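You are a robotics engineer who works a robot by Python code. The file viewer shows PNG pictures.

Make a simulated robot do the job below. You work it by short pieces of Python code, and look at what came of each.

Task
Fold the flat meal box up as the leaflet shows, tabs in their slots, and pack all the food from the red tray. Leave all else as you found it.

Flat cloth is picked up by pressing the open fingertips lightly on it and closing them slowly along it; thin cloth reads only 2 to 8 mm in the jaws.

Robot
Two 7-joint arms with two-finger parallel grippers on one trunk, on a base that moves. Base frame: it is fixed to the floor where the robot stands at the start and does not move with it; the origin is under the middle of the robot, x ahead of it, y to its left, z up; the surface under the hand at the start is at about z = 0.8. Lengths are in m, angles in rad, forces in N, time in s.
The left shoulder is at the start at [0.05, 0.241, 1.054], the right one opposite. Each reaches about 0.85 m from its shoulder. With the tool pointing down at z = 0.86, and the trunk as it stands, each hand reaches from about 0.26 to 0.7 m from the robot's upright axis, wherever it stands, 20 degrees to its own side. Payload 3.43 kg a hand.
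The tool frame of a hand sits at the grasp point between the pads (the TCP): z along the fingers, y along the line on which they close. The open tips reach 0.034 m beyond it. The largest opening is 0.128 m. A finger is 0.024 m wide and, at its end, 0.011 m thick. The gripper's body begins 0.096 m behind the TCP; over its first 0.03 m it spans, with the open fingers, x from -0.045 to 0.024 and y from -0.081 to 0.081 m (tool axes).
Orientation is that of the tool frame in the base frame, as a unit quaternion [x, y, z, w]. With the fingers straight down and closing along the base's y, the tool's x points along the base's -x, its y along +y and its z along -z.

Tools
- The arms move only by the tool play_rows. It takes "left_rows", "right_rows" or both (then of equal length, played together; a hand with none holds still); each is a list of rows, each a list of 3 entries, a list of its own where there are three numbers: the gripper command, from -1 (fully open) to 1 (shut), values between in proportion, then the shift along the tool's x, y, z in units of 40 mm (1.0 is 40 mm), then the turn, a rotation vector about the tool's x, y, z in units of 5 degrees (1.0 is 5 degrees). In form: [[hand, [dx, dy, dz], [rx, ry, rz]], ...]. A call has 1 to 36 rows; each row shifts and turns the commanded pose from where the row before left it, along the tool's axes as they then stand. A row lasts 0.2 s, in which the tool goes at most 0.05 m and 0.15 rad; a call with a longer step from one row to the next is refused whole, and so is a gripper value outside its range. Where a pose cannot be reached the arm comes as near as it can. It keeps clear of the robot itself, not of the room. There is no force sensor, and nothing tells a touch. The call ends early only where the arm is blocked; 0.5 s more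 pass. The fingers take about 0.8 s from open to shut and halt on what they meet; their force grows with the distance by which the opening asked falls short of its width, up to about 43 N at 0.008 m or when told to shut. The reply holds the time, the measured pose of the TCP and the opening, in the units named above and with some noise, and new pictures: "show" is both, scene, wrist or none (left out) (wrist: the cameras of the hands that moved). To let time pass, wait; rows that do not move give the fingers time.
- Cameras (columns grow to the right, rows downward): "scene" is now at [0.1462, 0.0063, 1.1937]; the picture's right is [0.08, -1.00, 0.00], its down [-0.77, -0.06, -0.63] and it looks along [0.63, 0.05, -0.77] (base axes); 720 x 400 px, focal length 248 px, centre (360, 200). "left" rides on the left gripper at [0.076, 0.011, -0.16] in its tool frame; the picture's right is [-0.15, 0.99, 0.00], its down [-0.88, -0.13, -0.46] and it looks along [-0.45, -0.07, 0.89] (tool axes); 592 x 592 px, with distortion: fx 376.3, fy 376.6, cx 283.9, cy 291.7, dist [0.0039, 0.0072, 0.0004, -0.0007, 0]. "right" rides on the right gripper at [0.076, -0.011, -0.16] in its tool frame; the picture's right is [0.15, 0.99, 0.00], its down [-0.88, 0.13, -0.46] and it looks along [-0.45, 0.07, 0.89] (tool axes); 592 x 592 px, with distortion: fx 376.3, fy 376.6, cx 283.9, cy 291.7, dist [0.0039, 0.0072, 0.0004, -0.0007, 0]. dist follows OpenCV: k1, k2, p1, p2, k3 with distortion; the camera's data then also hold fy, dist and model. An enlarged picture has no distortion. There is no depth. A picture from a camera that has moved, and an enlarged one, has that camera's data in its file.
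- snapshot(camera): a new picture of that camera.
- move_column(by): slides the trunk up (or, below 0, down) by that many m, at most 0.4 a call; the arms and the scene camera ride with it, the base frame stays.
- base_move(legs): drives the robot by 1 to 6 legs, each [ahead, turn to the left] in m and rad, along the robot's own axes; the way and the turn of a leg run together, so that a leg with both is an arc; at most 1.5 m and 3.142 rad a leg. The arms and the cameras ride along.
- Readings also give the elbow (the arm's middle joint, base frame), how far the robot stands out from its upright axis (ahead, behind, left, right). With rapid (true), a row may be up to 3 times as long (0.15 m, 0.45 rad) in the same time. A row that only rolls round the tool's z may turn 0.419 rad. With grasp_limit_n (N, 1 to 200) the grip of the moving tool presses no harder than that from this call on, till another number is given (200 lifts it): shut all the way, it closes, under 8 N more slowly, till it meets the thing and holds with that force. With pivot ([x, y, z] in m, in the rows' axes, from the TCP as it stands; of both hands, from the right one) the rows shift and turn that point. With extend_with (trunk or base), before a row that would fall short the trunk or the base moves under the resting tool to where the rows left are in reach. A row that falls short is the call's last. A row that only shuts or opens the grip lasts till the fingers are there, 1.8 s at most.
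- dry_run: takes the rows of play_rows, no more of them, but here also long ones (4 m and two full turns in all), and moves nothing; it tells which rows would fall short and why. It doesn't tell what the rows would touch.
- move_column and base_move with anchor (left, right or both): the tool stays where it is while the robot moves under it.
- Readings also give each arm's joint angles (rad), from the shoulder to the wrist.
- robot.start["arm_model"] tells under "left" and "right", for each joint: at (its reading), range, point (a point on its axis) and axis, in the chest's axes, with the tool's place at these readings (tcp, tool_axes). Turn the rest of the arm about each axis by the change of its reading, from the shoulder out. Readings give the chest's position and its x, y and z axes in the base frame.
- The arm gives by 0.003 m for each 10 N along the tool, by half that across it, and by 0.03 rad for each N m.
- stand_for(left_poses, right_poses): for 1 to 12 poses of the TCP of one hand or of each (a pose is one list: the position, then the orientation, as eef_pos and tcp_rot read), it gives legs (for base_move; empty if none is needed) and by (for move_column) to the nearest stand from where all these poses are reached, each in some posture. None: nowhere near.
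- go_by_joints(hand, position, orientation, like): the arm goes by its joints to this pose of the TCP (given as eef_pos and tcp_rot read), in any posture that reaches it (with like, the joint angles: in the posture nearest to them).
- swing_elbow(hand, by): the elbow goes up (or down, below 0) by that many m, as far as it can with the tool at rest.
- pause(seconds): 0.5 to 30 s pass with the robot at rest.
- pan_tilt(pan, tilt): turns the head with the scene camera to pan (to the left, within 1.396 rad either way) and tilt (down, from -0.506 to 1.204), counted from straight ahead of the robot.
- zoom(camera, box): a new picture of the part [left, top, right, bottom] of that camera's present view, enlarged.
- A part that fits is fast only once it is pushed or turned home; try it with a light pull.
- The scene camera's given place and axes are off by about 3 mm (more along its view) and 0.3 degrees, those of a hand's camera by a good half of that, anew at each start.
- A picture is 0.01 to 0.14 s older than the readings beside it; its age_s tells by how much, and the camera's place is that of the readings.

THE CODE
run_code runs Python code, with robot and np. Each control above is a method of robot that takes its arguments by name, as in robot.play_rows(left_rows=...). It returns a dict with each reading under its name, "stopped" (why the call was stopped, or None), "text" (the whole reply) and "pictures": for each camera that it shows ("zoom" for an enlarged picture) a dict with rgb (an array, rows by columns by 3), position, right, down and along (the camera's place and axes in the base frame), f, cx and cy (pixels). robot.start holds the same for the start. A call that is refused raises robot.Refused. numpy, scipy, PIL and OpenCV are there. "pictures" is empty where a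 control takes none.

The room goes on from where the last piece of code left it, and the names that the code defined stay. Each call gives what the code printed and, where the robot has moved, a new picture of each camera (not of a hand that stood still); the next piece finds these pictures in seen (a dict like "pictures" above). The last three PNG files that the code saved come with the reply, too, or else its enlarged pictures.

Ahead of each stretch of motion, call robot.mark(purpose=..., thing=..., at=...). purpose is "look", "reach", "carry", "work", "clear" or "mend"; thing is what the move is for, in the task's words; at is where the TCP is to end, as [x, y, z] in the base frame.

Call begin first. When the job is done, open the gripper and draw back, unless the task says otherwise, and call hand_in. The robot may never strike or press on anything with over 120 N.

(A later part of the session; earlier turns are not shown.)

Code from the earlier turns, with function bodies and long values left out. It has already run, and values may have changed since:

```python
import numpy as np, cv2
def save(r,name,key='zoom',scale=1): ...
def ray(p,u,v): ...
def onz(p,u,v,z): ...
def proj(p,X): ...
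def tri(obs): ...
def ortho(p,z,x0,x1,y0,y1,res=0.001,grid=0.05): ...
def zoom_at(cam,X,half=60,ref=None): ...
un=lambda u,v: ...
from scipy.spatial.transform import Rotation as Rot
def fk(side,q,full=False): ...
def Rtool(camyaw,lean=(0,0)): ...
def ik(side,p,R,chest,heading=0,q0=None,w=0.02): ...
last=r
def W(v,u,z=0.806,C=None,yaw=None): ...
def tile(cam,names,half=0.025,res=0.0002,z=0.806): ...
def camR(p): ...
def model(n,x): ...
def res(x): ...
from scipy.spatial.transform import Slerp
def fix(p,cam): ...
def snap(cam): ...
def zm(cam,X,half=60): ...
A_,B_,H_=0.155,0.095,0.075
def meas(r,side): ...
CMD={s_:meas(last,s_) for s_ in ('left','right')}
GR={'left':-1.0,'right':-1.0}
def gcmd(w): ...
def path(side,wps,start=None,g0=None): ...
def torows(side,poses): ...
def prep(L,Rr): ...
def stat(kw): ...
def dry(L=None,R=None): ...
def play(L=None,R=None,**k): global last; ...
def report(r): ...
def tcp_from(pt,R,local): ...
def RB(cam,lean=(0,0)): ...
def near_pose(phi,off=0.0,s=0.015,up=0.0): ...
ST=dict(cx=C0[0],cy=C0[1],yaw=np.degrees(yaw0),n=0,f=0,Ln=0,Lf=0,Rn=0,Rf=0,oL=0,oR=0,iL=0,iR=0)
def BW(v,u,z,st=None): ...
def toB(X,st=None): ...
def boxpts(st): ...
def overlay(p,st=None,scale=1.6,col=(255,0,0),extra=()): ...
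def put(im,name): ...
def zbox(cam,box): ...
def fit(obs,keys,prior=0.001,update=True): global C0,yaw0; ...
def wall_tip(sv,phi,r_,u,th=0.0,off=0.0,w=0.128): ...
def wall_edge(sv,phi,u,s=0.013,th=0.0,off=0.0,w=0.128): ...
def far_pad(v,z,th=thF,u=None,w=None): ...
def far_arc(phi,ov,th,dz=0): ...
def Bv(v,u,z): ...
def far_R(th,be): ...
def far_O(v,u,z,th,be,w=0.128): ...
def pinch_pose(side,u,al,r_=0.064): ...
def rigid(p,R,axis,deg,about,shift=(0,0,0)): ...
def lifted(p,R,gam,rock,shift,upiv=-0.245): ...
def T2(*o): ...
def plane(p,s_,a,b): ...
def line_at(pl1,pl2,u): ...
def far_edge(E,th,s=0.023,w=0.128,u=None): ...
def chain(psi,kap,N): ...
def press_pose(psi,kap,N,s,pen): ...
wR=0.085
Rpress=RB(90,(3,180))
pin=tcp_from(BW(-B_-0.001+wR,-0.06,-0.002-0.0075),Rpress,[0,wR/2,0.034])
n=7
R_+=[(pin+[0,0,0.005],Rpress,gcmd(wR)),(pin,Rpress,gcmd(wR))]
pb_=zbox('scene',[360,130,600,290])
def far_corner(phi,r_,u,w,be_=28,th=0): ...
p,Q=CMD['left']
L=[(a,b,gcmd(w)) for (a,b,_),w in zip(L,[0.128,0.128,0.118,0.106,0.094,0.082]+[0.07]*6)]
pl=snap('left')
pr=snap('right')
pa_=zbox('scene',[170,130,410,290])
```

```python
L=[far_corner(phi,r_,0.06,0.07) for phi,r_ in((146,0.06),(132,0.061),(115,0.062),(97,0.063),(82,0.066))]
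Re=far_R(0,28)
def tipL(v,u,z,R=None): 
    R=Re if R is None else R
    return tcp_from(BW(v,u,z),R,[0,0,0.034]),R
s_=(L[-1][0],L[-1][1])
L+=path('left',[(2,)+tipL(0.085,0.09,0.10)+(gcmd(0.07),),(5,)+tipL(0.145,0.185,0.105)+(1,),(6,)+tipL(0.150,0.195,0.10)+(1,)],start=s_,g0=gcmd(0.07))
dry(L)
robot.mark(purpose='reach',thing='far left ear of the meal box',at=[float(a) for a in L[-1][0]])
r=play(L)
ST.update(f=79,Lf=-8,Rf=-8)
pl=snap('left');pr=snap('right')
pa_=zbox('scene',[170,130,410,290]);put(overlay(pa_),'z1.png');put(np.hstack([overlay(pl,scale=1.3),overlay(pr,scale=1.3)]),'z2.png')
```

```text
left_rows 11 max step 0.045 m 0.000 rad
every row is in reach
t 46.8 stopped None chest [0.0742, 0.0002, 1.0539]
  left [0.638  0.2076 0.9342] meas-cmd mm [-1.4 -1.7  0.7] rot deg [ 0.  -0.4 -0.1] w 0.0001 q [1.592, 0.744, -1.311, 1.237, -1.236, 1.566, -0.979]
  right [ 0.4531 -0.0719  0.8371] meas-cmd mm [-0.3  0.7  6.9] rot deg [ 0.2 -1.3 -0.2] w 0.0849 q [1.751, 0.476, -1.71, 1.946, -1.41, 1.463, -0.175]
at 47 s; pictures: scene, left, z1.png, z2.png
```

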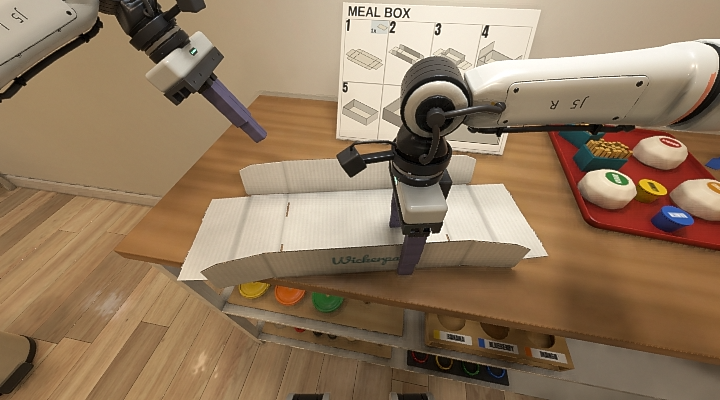

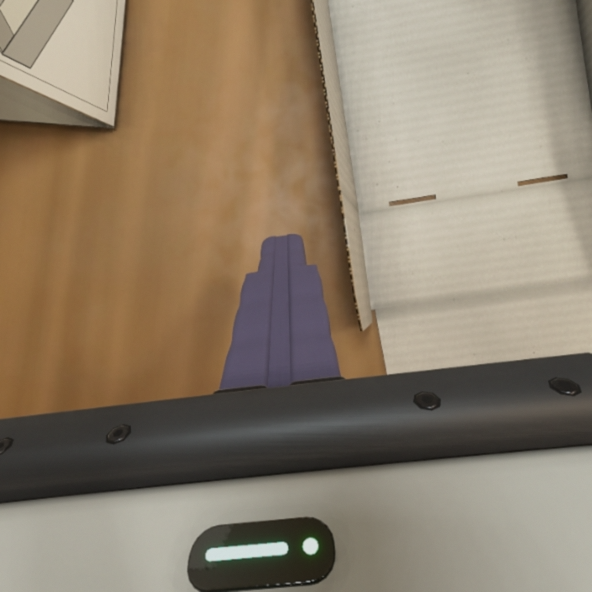

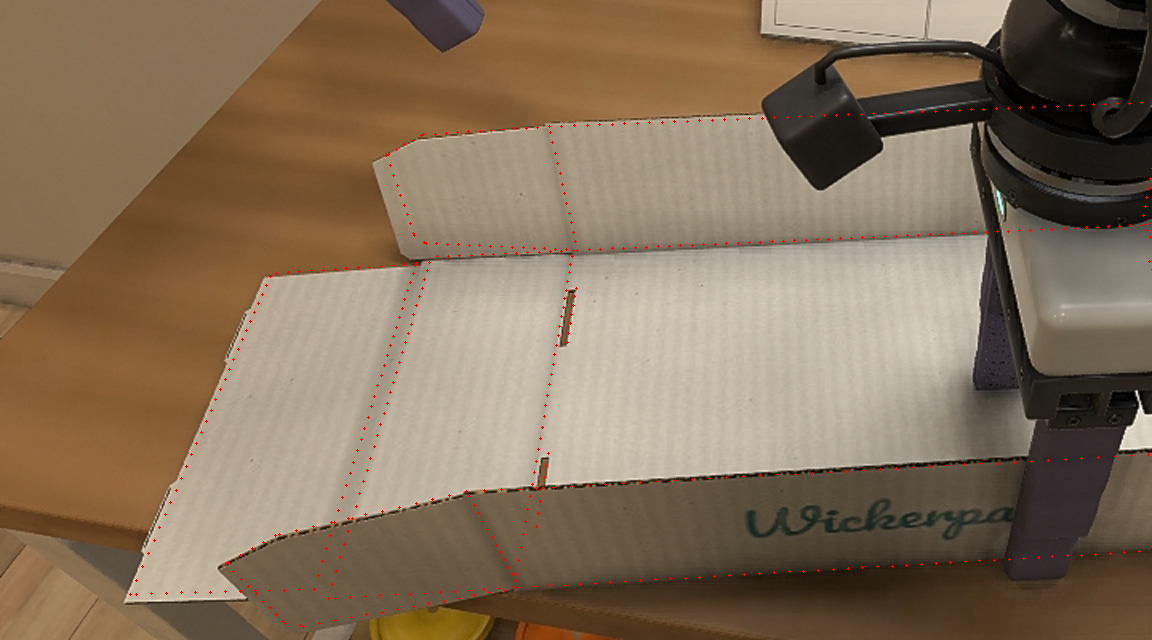

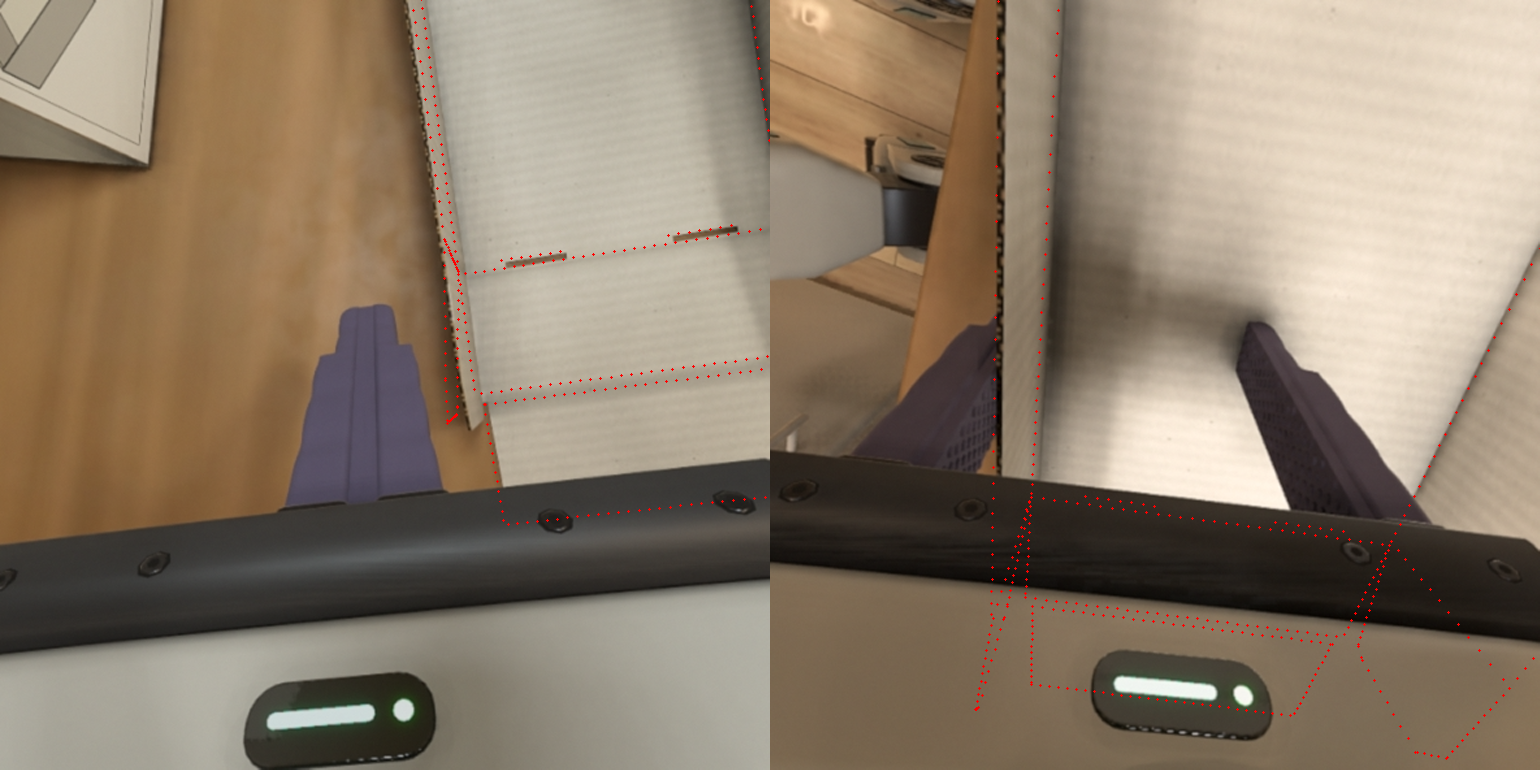

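```python
fit([(pa_,1.6,'wallLn',467,492),(pa_,1.6,'earBLn',219,567),(pa_,1.6,('wallLn','wallRn'),1000,461),
 (pa_,1.6,'inLf',263,277),(pa_,1.6,'inLn',124,603),(pa_,1.6,'slotLf+',572,291),(pa_,1.6,'slotLf-',563,346),(pa_,1.6,'earBLf',372,162),(pa_,1.6,'wallLf',549,123),(pl,1.3,('wallLf','wallRf'),405,0),(pl,1.3,('wallLf','wallRf'),438,220),(pl,1.3,'earBLf',469,429),
 (pl,1.3,'slotLf+',507,266),(pl,1.3,'slotLn-',738,229),(pr,1.3,('baseLf','baseRf'),1470-770,395),(pr,1.3,('wallLn','wallRn'),1001-770,200)],['cx','cy','yaw','n','f','Ln','Lf'])
def ear_tip(su,sv,al,R,wall,r_=0.058,z=0.030,extra=0.0):
    ph,a=np.radians(wall),np.radians(al)
    e=np.array([sv*np.cos(ph),0,np.sin(ph)]);nn=np.array([-sv*np.sin(ph),0,np.cos(ph)]);U=np.array([0,su,0])
    d=U*np.cos(a)+nn*np.sin(a);o=U*np.sin(a)-nn*np.cos(a)
    P=np.array([sv*B_,su*0.1536,0])+r_*d;P=P+e*(z-P[2])/e[2]
    ow=Bv(*o);sup=0.012*abs(ow@R[:,0])+0.010*abs(ow@R[:,1])
    P=P+o*(sup+0.001+extra)
    return tcp_from(BW(*P),R,[0,0,0.034]),R
st=ear_tip(1,1,-14,Re,77,extra=0.016);print(toB(st[0]+Re@[0,0,0.034]))
L=path('left',[(4,)+st+(1,)])
for al,wl in((-8,78),(5,80),(22,82),(42,83),(62,83),(82,81),(102,79),(120,77),(136,75),(148,74),(156,73),(160,73),(160,73)):
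    L.append(ear_tip(1,1,al,Re,wl)+(1,));print(al,toB(L[-1][0]+Re@[0,0,0.034]))
dry(L)
```

```text
{'cx': 0.5009, 'cy': -0.0079, 'yaw': 3.7607, 'n': 92.8416, 'f': 75.7613, 'Ln': -7.9422, 'Lf': -1.5596} res mm [-1.4  0.2  0.8  0.2  0.7  0.4  0.7 -0.1 -0.4 -0.8 -0.2 -0.8  0.3  0.6
  2.3 -2.5  1.   0.2  0.7 -0.9 -0.7 -1.4 -1.6 -1.3 -1.4 -1.8 -0.1]
[0.1425 0.2032 0.0239]
-8 [0.1202 0.2095 0.0278]
5 [0.1077 0.2125 0.0278]
22 [0.091  0.213  0.0281]
42 [0.0714 0.2074 0.0286]
62 [0.0542 0.1943 0.0291]
82 [0.0434 0.1745 0.0297]
102 [0.0403 0.1545 0.0305]
120 [0.0433 0.1371 0.0316]
136 [0.0514 0.1218 0.0327]
148 [0.0607 0.1115 0.0331]
156 [0.0686 0.1057 0.0333]
160 [0.0726 0.1032 0.0333]
160 [0.0726 0.1032 0.0333]
left_rows 17 max step 0.027 m 0.000 rad
every row is in reach
at 47 s; pictures: scene
```

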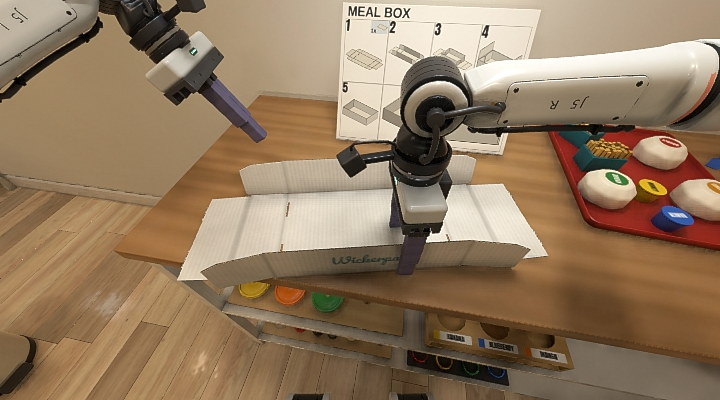

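```python
robot.mark(purpose='work',thing='far left ear of the meal box',at=[float(a) for a in L[-1][0]])
r=play(L)
ST.update(f=73,Lf=158)
pl=snap('left')
pa_=zbox('scene',[170,130,410,290]);put(overlay(pa_),'z1.png');put(overlay(pl,scale=1.5),'z2.png')
```

```text
t 50.5 stopped None chest [0.0748, -0.0002, 1.0569]
  left [0.5649 0.1159 0.8667] meas-cmd mm [-0.8  0.2 -0.1] rot deg [ 0.1 -0.3  0. ] w 0.0001 q [1.464, 0.778, -1.367, 1.686, -1.347, 1.311, -0.639]
  right [ 0.4531 -0.0719  0.8371] meas-cmd mm [-0.3  0.7  6.9] rot deg [ 0.2 -1.3 -0.2] w 0.0849 q [1.747, 0.476, -1.714, 1.946, -1.415, 1.459, -0.175]
at 51 s; pictures: scene, left, z1.png, z2.png
```

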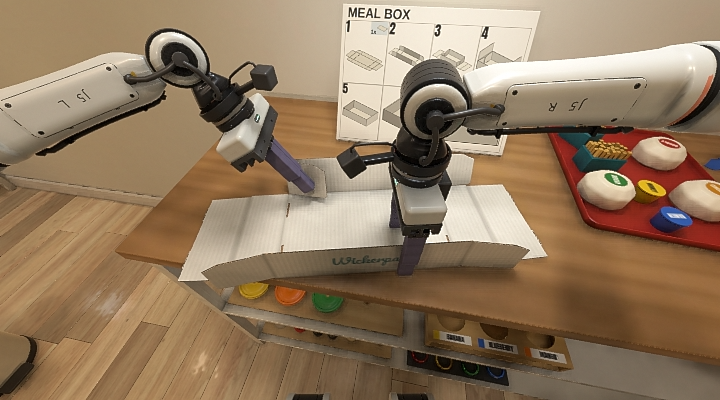

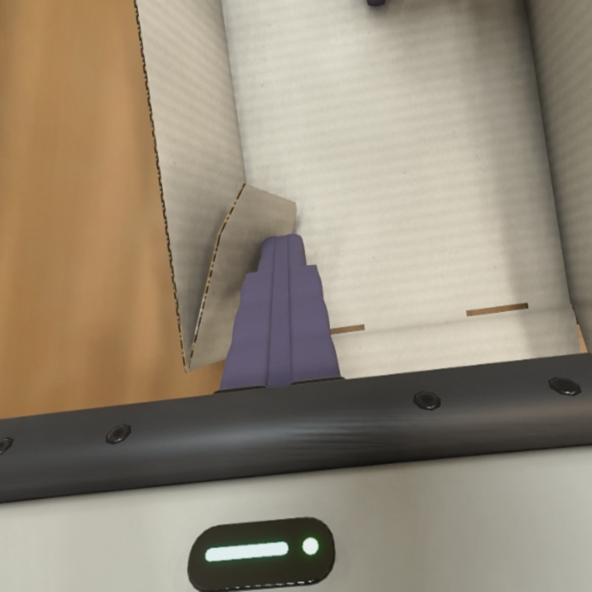

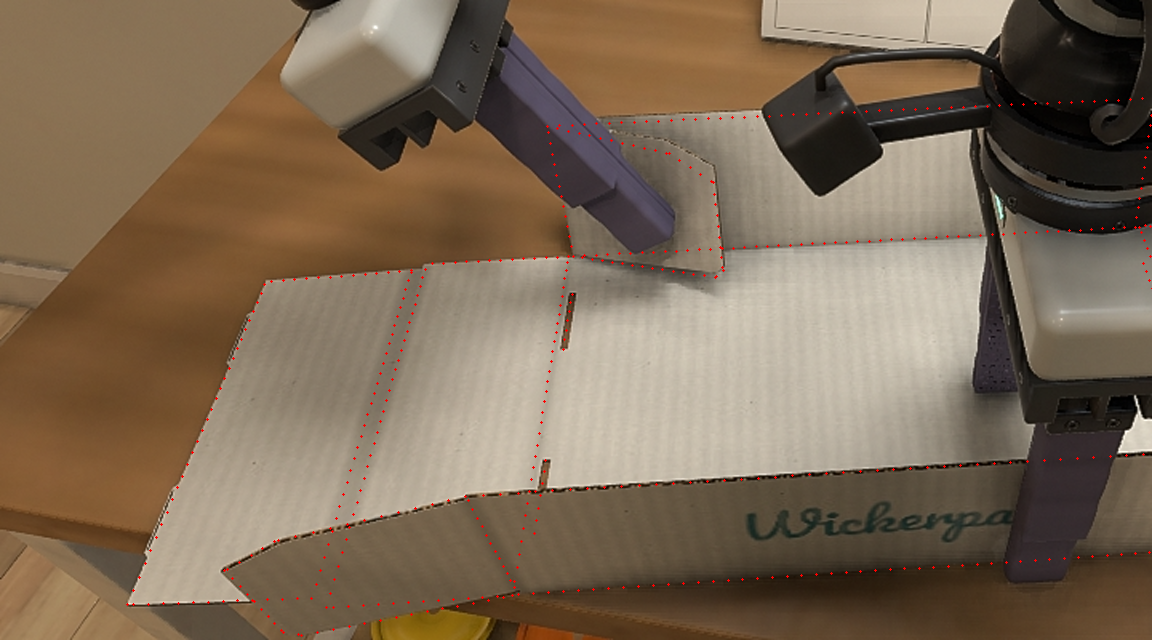

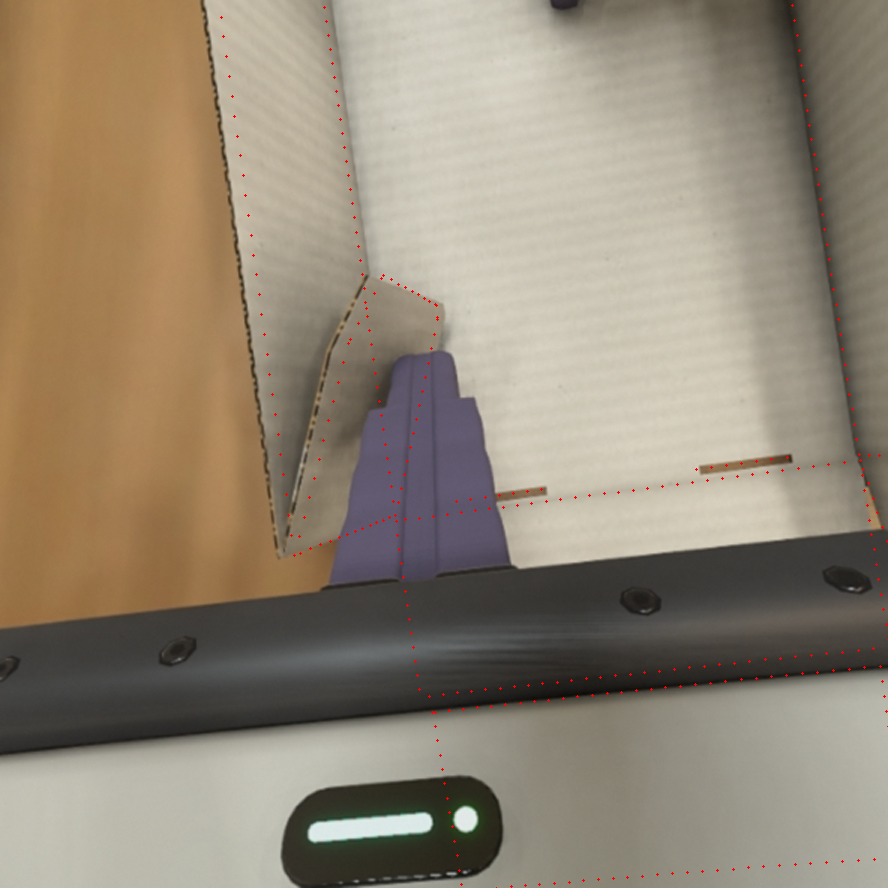

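```python
L=[ear_tip(1,1,al,Re,wl)+(1,) for al,wl in((148,73),(128,74),(104,75),(82,76))]
s_=L[-1][:2]
stn=ear_tip(1,-1,-18,Re,92,extra=0.014);pn=toB(stn[0]+Re@[0,0,0.034]);print(pn)
L+=path('left',[(2,)+tipL(0.015,0.212,0.06)+(1,),(4,)+tipL(-0.05,0.215,0.098)+(1,),(7,)+tipL(pn[0],pn[1],0.092)+(1,)],start=s_)
dry(L)
robot.mark(purpose='reach',thing='near left ear of the meal box',at=[float(a) for a in L[-1][0]])
r=play(L)
ST.update(f=75,Lf=85)
pl=snap('left')
pa_=zbox('scene',[170,130,410,290]);put(overlay(pa_),'z1.png');put(overlay(pl,scale=1.5),'z2.png')
```

```text
[-0.1385  0.2001  0.0309]
left_rows 11 max step 0.038 m 0.000 rad
every row is in reach
t 53.2 stopped None chest [0.0748, -0.0002, 1.0569]
  left [0.3488 0.1961 0.9247] meas-cmd mm [ 0.2 -2.5 -0.8] rot deg [ 0.1 -0.4  0. ] w 0.0001 q [1.491, 1.466, -1.138, 2.471, -1.077, 1.358, -0.48]
  right [ 0.4532 -0.0719  0.8371] meas-cmd mm [-0.2  0.7  6.9] rot deg [ 0.2 -1.3 -0.2] w 0.0849 q [1.747, 0.476, -1.714, 1.946, -1.415, 1.459, -0.175]
at 53 s; pictures: scene, left, z1.png, z2.png
```

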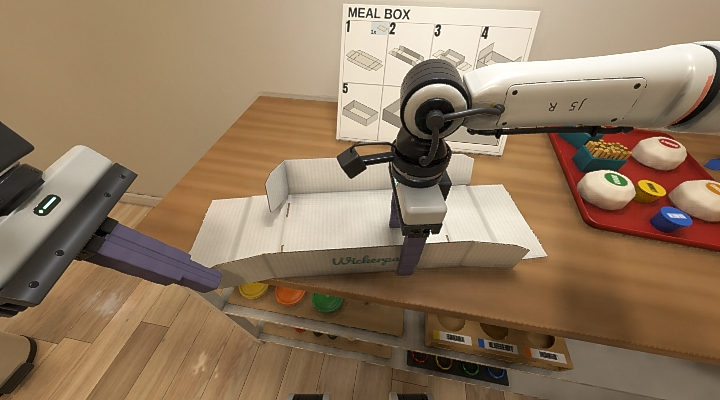

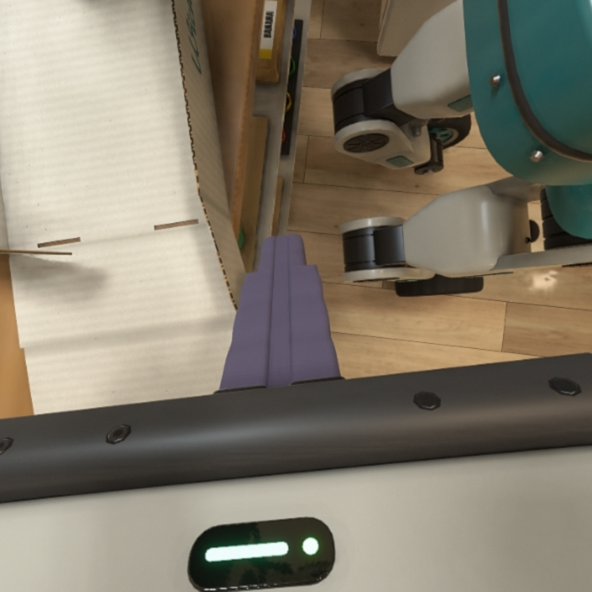

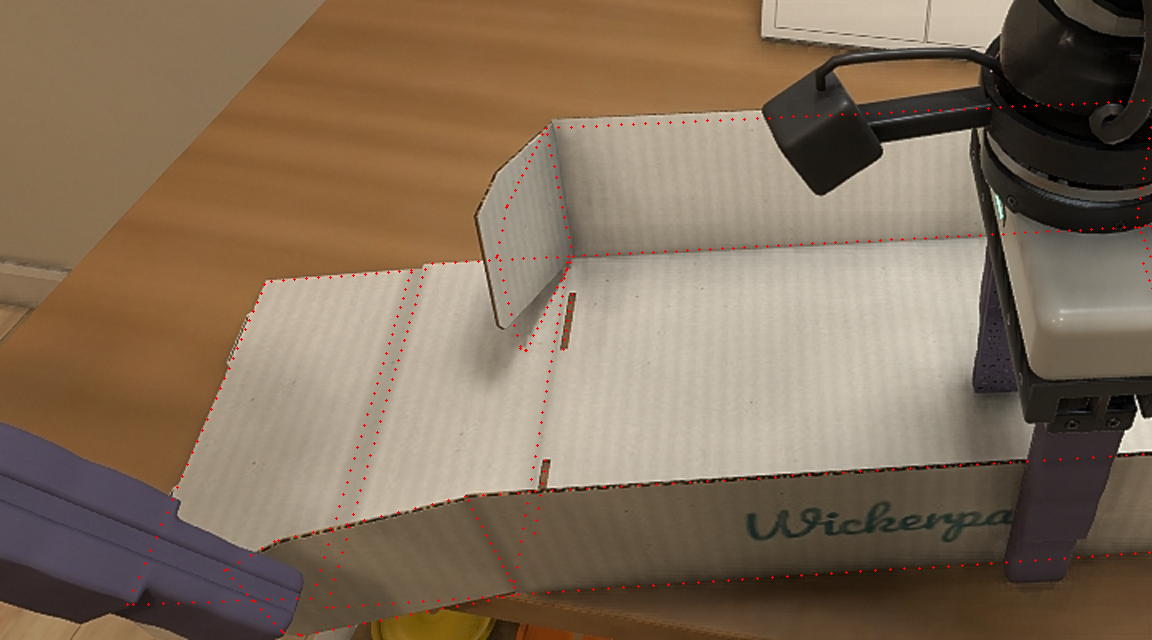

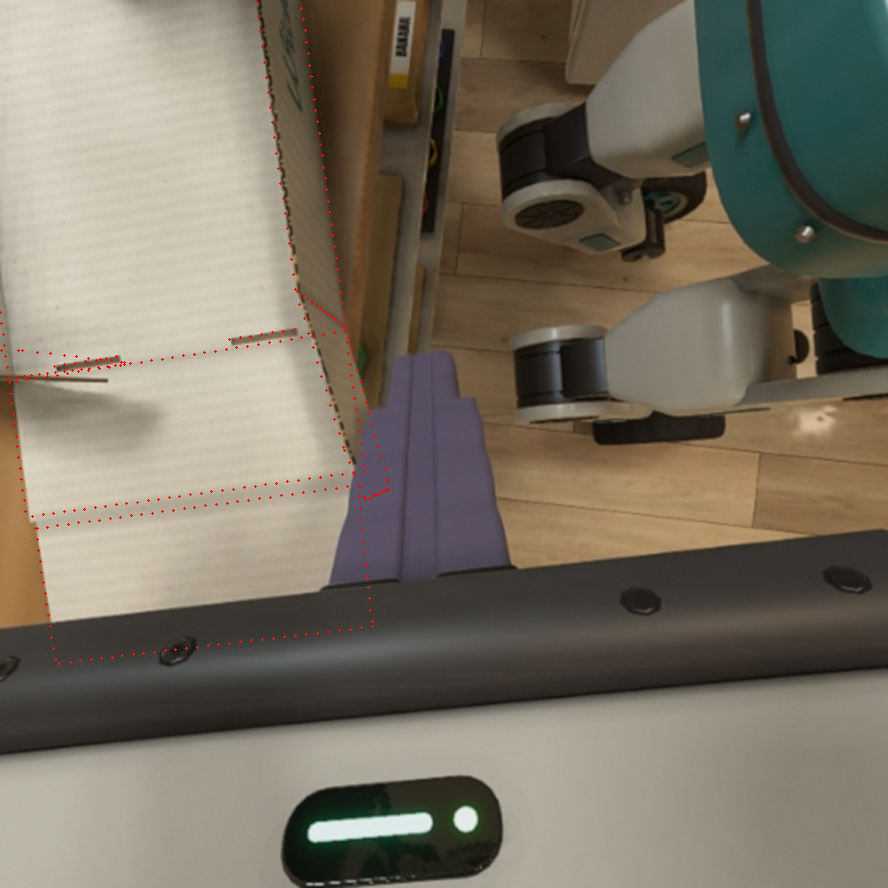

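```python
fit([(pa_,1.6,'wallLf',552,121),(pa_,1.6,'earBLf',477,217),(pa_,1.6,'earALf',497,173),(pa_,1.6,'earCLf',497,325),(pl,1.5,('earBLf','earCLf'),107,381)],['f','Lf'])
p,Q=CMD['right'];wR=0.101
R_=[(p+Bv(-0.004,0,0),Q,gcmd(0.093)),(p+Bv(-0.008,0,0),Q,gcmd(wR))]
stn=ear_tip(1,-1,-18,Re,80,extra=0.016);print(toB(stn[0]+Re@[0,0,0.034]))
L=path('left',[(1,)+tipL(-0.147,0.199,0.085)+(1,),(4,)+stn+(1,)])
for al,wl in((-14,81),(0,83),(18,84),(40,84),(62,84),(82,83),(102,81),(120,80),(136,79),(149,79),(158,79),(164,79),(164,79)):
    L.append(ear_tip(1,-1,al,Re,wl)+(1,))
print(toB(L[-1][0]+Re@[0,0,0.034]))
dry(L,R_)
```

```text
{'f': 65.7992, 'Lf': 79.616} res mm [-0.8 -0.7 -0.3  0.8 -1.5  0.8  0.  -1.9  1.4]
[-0.1454  0.1999  0.0252]
[-0.0729  0.1013  0.0323]
left_rows 17 max step 0.027 m 0.000 rad
right_rows 17 max step 0.004 m 0.000 rad
left hand would fall short: row 3 (row 3: joint 4 at its end (1 is at the shoulder); short by 0.018 m and 0.0 rad; another posture of the arm reaches the last pose; with extend_with the robot looks for a place from which the rows are in reach)
at 53 s; pictures: scene
```

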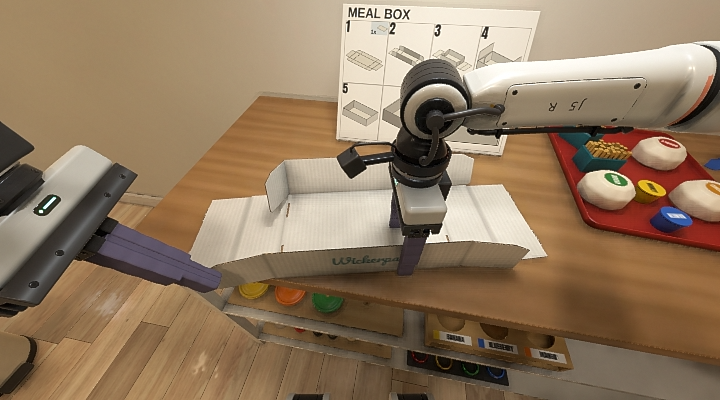

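```python
Rs_=far_R(6,38)
stn=ear_tip(1,-1,-18,Rs_,80,r_=0.052,extra=0.021);print(toB(stn[0]+Rs_@[0,0,0.034]))
L=path('left',[(2,)+tipL(-0.151,0.195,0.075,far_R(4,35))+(1,),(5,)+stn+(1,)])
sl=Slerp([0,1],Rot.from_matrix([Rs_,Re]))
for k,(al,wl,r_) in enumerate(((-16,81,.053),(-2,83,.054),(17,84,.056),(39,84,.058),(62,84,.058),(82,83,.058),(102,81,.058),(120,80,.058),(136,79,.058),(149,79,.058),(158,79,.058),(164,79,.058),(164,79,.058))):
    L.append(ear_tip(1,-1,al,sl(min(1,(k+1)/6)).as_matrix(),wl,r_)+(1,))
dry(L,R_)
```

```text
[-0.1467  0.1931  0.0247]
left_rows 18 max step 0.025 m 0.071 rad
right_rows 18 max step 0.004 m 0.000 rad
every row is in reach
at 53 s; pictures: scene
```

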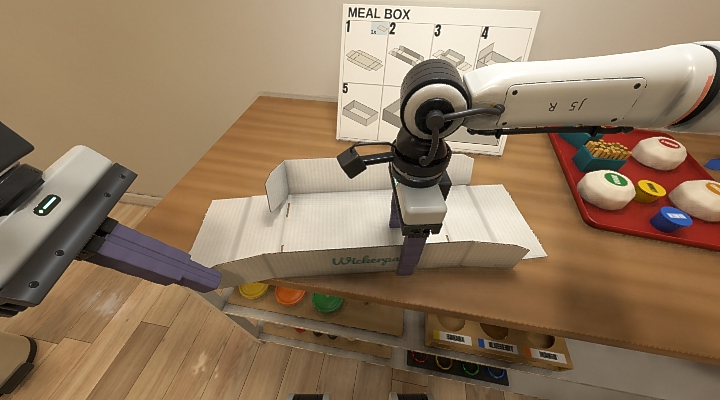

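```python
robot.mark(purpose='work',thing='near left ear of the meal box',at=[float(a) for a in L[-1][0]])
r=play(L,R_)
ST.update(n=79,Ln=163)
pl=snap('left')
pa_=zbox('scene',[170,130,410,290]);put(overlay(pa_),'z1.png');put(overlay(pl,scale=1.5),'z2.png')
```

```text
t 56.9 stopped None chest [0.0749, 0.0005, 1.0516]
  left [0.4216 0.1011 0.8642] meas-cmd mm [ 1.  -3.2 -1.6] rot deg [-0.  -0.3  0.1] w 0.0001 q [1.508, 1.005, -1.419, 2.279, -1.419, 1.192, -0.255]
  right [ 0.4466 -0.0724  0.836 ] meas-cmd mm [1.2 0.7 5.8] rot deg [ 0.5 -1.7 -0.2] w 0.1007 q [1.758, 0.485, -1.705, 1.979, -1.414, 1.461, -0.152]
at 57 s; pictures: scene, right, left, z1.png, z2.png
```

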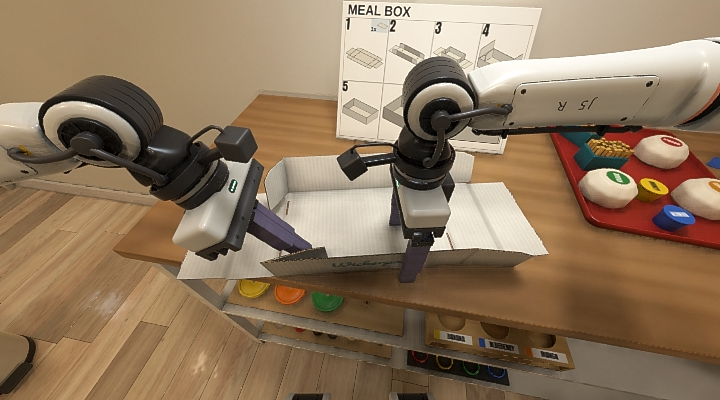

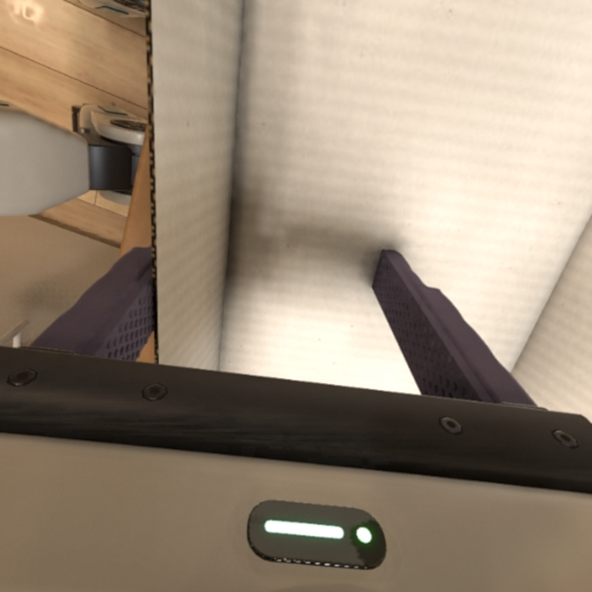

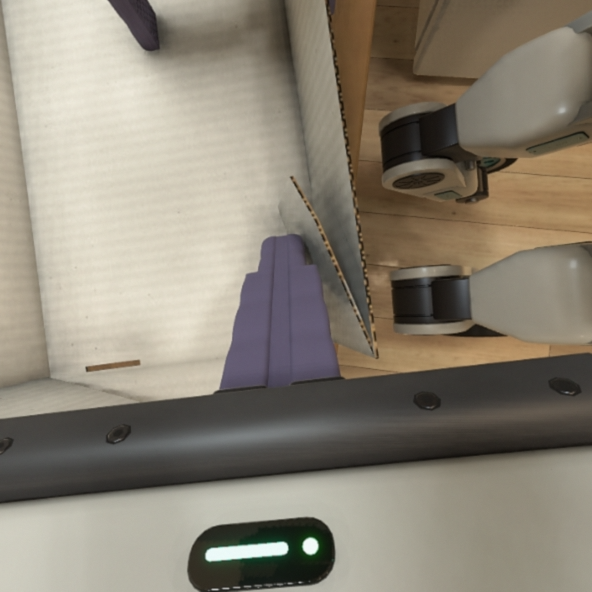

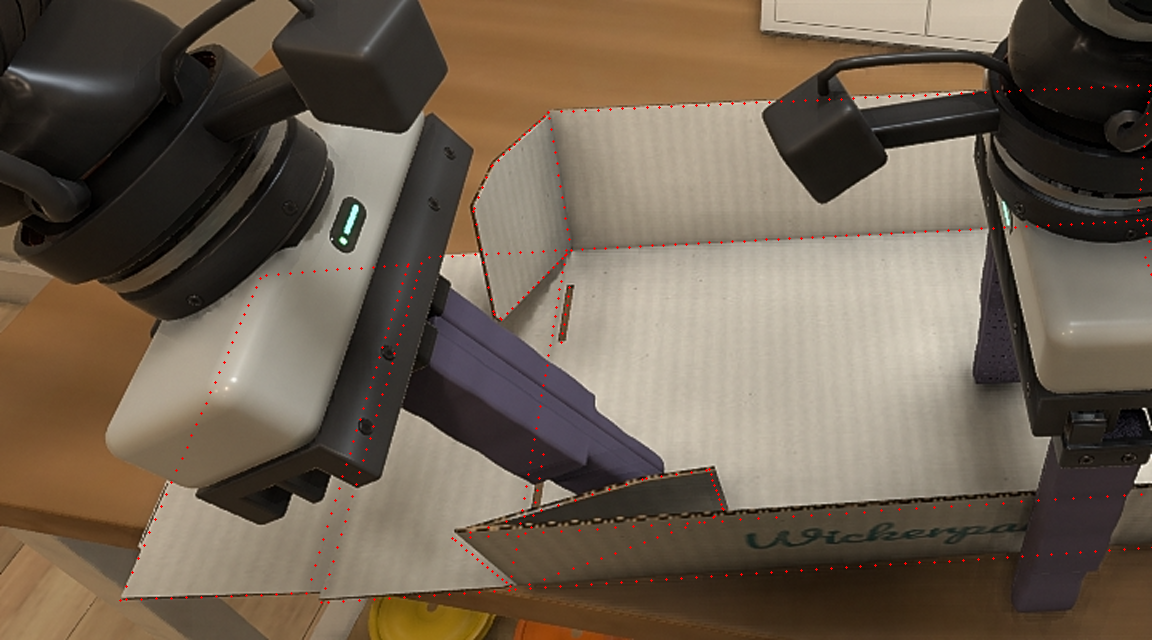

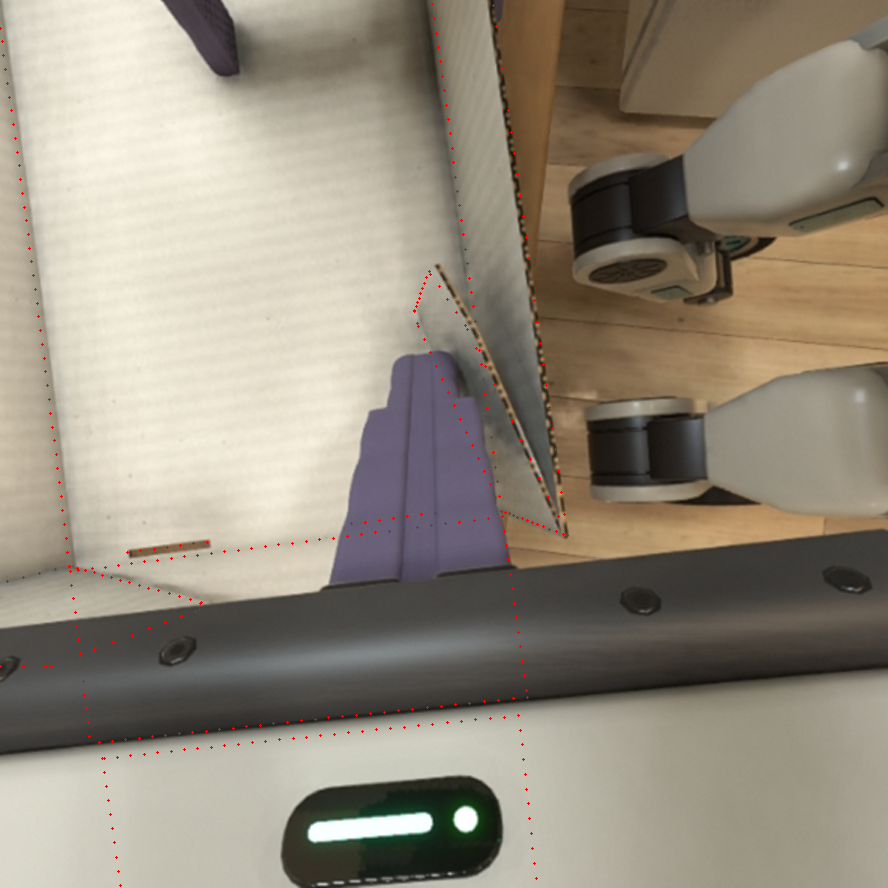

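```python
L=[ear_tip(1,-1,al,Re,79,z=z)+(1,) for al,z in((152,.03),(132,.033),(110,.042),(90,.058))]
s_=L[-1][:2]
uH=0.045;Rf_=far_R(-2,20)      # fingers lie in the plane of a wall at 88 degrees
def far_pinch(dv=0,dz=0): 
    a=np.radians(88);r_=0.056
    return BW(B_+0.0007+r_*np.cos(a)+dv,uH,-0.001+r_*np.sin(a)+dz),Rf_
gp=gcmd(0.075)
L+=path('left',[(2,)+tipL(-0.036,0.182,0.112)+(1,),(5,)+tipL(0.06,0.10,0.125,far_R(-1,24))+(gp,),(8,)+far_pinch(0.007,0.065)+(gp,),(11,)+far_pinch(0.006,0.0)+(gp,)],start=s_,g0=1)
L+=[far_pinch(0.003)+(gcmd(0.04),),far_pinch(0.0)+(gcmd(0.012),),far_pinch(0.0)+(1,)]
dry(L)
robot.mark(purpose='reach',thing='far long wall of the meal box',at=[float(a) for a in L[-1][0]])
r=play(L)
ST.update(n=78,Ln=83,f=88)
pl=snap('left')
pa_=zbox('scene',[170,130,410,290]);put(overlay(pa_),'z1.png');put(overlay(pl,scale=1.5),'z2.png')
pb_=zbox('scene',[360,130,600,290]);put(overlay(pb_),'z3.png')
```

```text
left_rows 18 max step 0.053 m 0.024 rad
every row is in reach
Traceback (most recent call last):
  File "code48", line 13, in <module>
    r=play(L)
  File "code15", line 39, in play
    r=robot.play_rows(**prep(L,R),**k);last=r
Refused: row 8 steps farther than a row can; nothing moved
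at 57 s; pictures: scene
```

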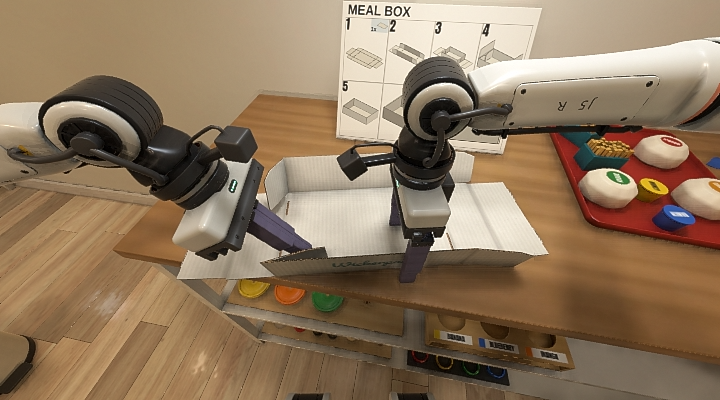

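```python
L=[ear_tip(1,-1,al,Re,79,z=z)+(1,) for al,z in((152,.03),(132,.033),(110,.042),(90,.058))]
s_=L[-1][:2];Rf_=far_R(2,20)
L+=path('left',[(2,)+tipL(-0.036,0.182,0.112)+(1,),(6,)+tipL(0.06,0.10,0.122,far_R(1,24))+(gp,),(9,)+far_pinch(0.007,0.065)+(gp,),(12,)+far_pinch(0.006,0.0)+(gp,)],start=s_,g0=1)
L+=[far_pinch(0.003)+(gcmd(0.04),),far_pinch(0.0)+(gcmd(0.012),),far_pinch(0.0)+(1,)]
stat(prep(L,None))
robot.mark(purpose='reach',thing='far long wall of the meal box',at=[float(a) for a in L[-1][0]])
r=play(L)
ST.update(n=78,Ln=83,f=88)
pl=snap('left')
pa_=zbox('scene',[170,130,410,290]);put(overlay(pa_),'z1.png');put(overlay(pl,scale=1.5),'z2.png')
pb_=zbox('scene',[360,130,600,290]);put(overlay(pb_),'z3.png')
```

```text
left_rows 19 max step 0.040 m 0.024 rad
t 61.2 stopped None chest [0.0748, 0.0004, 1.0514]
  left [0.593  0.0416 0.8583] meas-cmd mm [-2.4 -1.8 -0.2] rot deg [0.1 0.2 0. ] w 0.0011 q [1.573, 0.447, -1.485, 1.415, -1.37, 1.379, -0.539]
  right [ 0.4467 -0.0725  0.836 ] meas-cmd mm [1.3 0.6 5.8] rot deg [ 0.5 -1.7 -0.2] w 0.1008 q [1.759, 0.485, -1.705, 1.979, -1.414, 1.461, -0.152]
at 61 s; pictures: scene, left, z1.png, z2.png, z3.png
```

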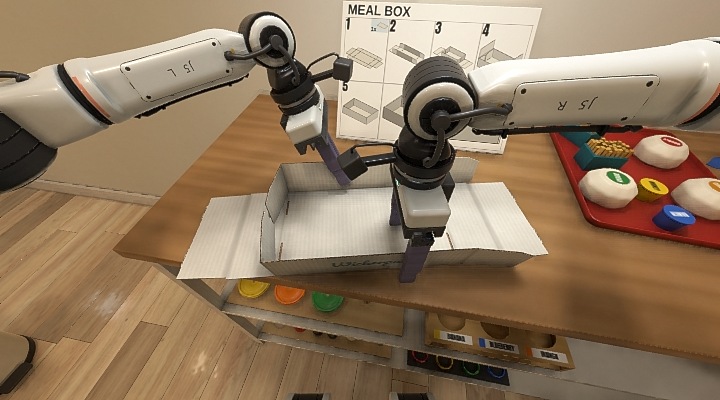

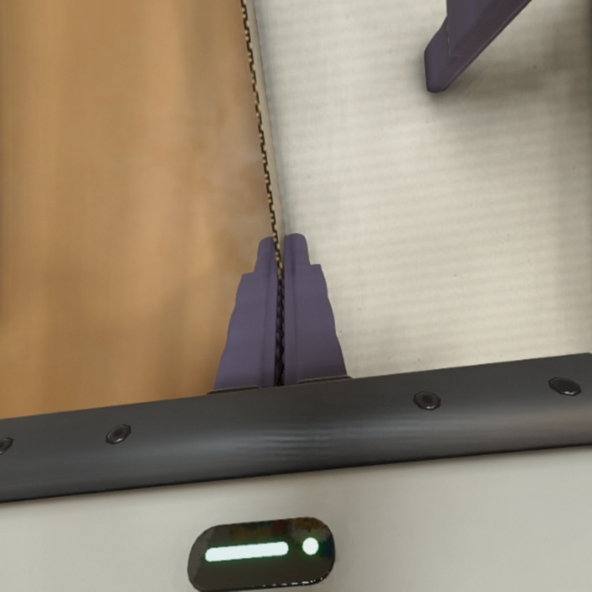

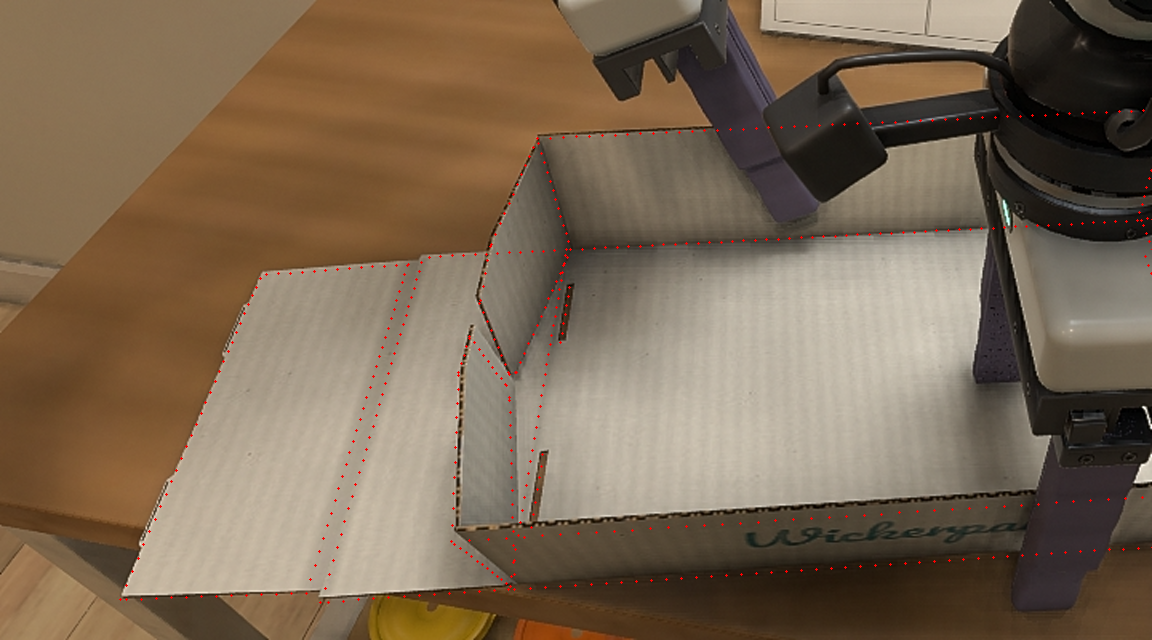

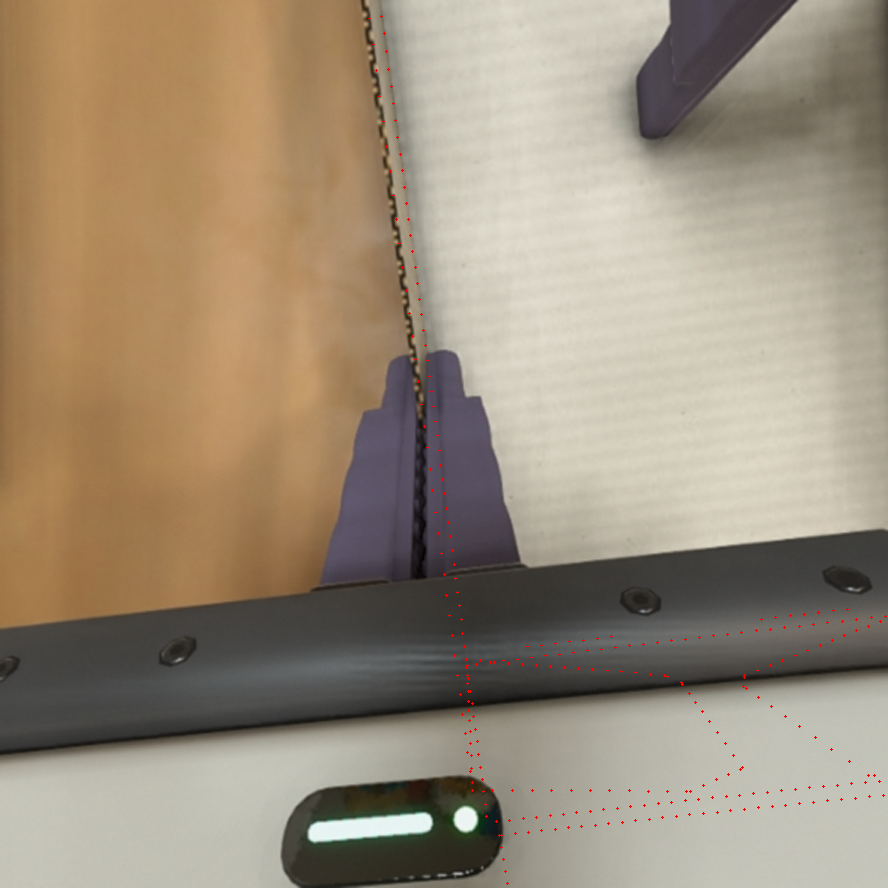

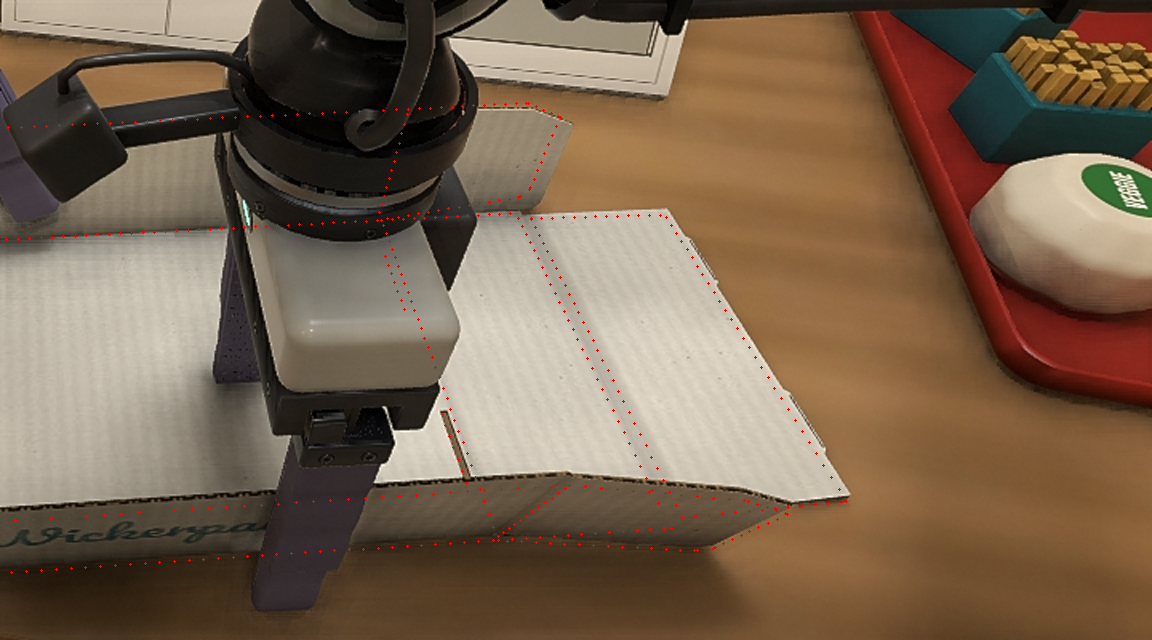

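```python
fit([(pa_,1.6,'wallLn',457,529),(pb_,1.6,'wallRn',568,474),(pa_,1.6,'earBLn',471,327),(pb_,1.6,'earBRn',790,504),(pa_,1.6,'earBLf',478,296),(pb_,1.6,'earBRf',573,124),(pa_,1.6,'wallLf',538,134),
 (pa_,1.6,'inLf',261,272),(pa_,1.6,'inLn',122,597),(pb_,1.6,'inRf',667,209),(pb_,1.6,'inRn',850,495),(pa_,1.6,'slotLf+',570,285),(pa_,1.6,'slotLf-',562,340),(pa_,1.6,'slotLn+',544,452),(pb_,1.6,'slotRn+',445,411)],['cx','cy','yaw','n','f','Ln','Rn','Lf','Rf'])
Rr=RB(90,(20,90))
def tipR(v,u,z,R=None):
    R=Rr if R is None else R
    return tcp_from(BW(v,u,z),R,[0,0,0.034]),R
def ear_pinch(al,wall,back,r_=0.058,z=0.030):
    su,sv=-1,-1;ph,a=np.radians(wall),np.radians(al)
    e=np.array([sv*np.cos(ph),0,np.sin(ph)]);nn=np.array([-sv*np.sin(ph),0,np.cos(ph)]);U=np.array([0,su,0])
    d=U*np.cos(a)+nn*np.sin(a);o=U*np.sin(a)-nn*np.cos(a)
    P=np.array([sv*B_,su*0.1536,0])+r_*d;P=P+e*(z-P[2])/e[2]
    ow=Bv(*o);P=P+o*(0.012*abs(ow@Rr[:,0])+0.005*abs(ow@Rr[:,1])+0.001)
    pad=P[0]-0.005;w=max(0,pad-back)
    print(al,P,round(w,3))
    return tipR(pad-w/2,P[1],P[2])+(gcmd(w),)
p,Q=CMD['right'];g0=GR['right']
st=ear_tip(-1,-1,-18,Rr,80,r_=0.056,extra=0.017);pn=toB(st[0]+Rr@[0,0,0.034]);print(pn)
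R_=path('right',[(2,p+Bv(-0.003,-0.005,0.045),Q,g0),(4,)+tipR(-0.07,-0.10,0.10,RB(90,(8,90)))+(g0,),(8,)+tipR(pn[0],-0.185,0.098)+(1,),(9,)+tipR(pn[0],-0.195,0.085)+(1,),(12,)+st+(1,)])
for al,wl,bk in((-14,81,-.114),(0,83,-.114),(16,84,-.114),(34,84,-.116),(53,84,-.118),(73,83,-.118),(93,82,-.118),(112,81,-.117),(128,80,-.114),(141,80,-.111),(152,80,-.109),(159,81,-.108),(164,81,-.108),(164,81,-.108)):
    R_.append(ear_pinch(al,wl,bk))
dry(None,R_)
```

```text
{'cx': 0.5026, 'cy': -0.0091, 'yaw': 3.8592, 'n': 79.9502, 'f': 87.0472, 'Ln': 81.9781, 'Rn': -7.2411, 'Lf': 78.3343, 'Rf': -0.8257} res mm [ 0.1  0.3  0.3 -0.4  0.4  2.4 -1.1  0.3 -0.   0.  -1.9  1.3  0.9  0.2
  1.6  0.5  0.9 -0.3 -1.3  1.3 -1.5  0.7  0.9 -0.1  0.5  0.3  0.8 -0.4
 -0.9 -0.3]
[-0.1461 -0.1975  0.025 ]
-14 [-0.1215 -0.208   0.0288] 0
0 [-0.1051 -0.2116  0.0292] 0.004
16 [-0.091  -0.2119  0.0291] 0.018
34 [-0.0753 -0.2083  0.029 ] 0.036
53 [-0.0595 -0.1991  0.0292] 0.053
73 [-0.0467 -0.1834  0.0295] 0.066
93 [-0.0401 -0.163   0.0301] 0.073
112 [-0.0405 -0.144   0.0308] 0.072
128 [-0.0463 -0.1277  0.0313] 0.063
141 [-0.0545 -0.1157  0.0315] 0.051
152 [-0.0639 -0.1071  0.0315] 0.04
159 [-0.0704 -0.1027  0.0313] 0.033
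164 [-0.0757 -0.1001  0.0312] 0.027
164 [-0.0757 -0.1001  0.0312] 0.027
right_rows 26 max step 0.041 m 0.075 rad
every row is in reach
at 61 s; pictures: scene
```

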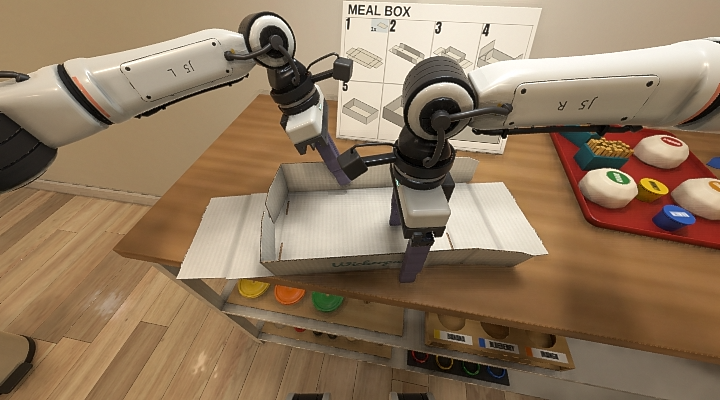

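```python
robot.mark(purpose='work',thing='near right ear of the meal box',at=[float(a) for a in R_[-1][0]])
r=play(None,R_)
ST.update(n=81,Rn=164)
pr=snap('right')
put(overlay(pr,scale=1.5),'z2.png')
pb_=zbox('scene',[360,130,600,290]);put(overlay(pb_),'z3.png')
```

```text
t 66.8 stopped None chest [0.0737, 0.0004, 1.0548]
  left [0.5968 0.0405 0.8596] meas-cmd mm [ 1.4 -2.9  1.1] rot deg [ 0.1 -0.1  0. ] w 0.001 q [1.567, 0.449, -1.487, 1.421, -1.381, 1.368, -0.541]
  right [ 0.4137 -0.1262  0.8662] meas-cmd mm [-2.3  0.7 -0.5] rot deg [-0.3  0.2 -0.1] w 0.0272 q [1.679, 0.981, -1.567, 2.25, -1.339, 1.285, -0.379]
at 67 s; pictures: scene, right, z2.png, z3.png
```

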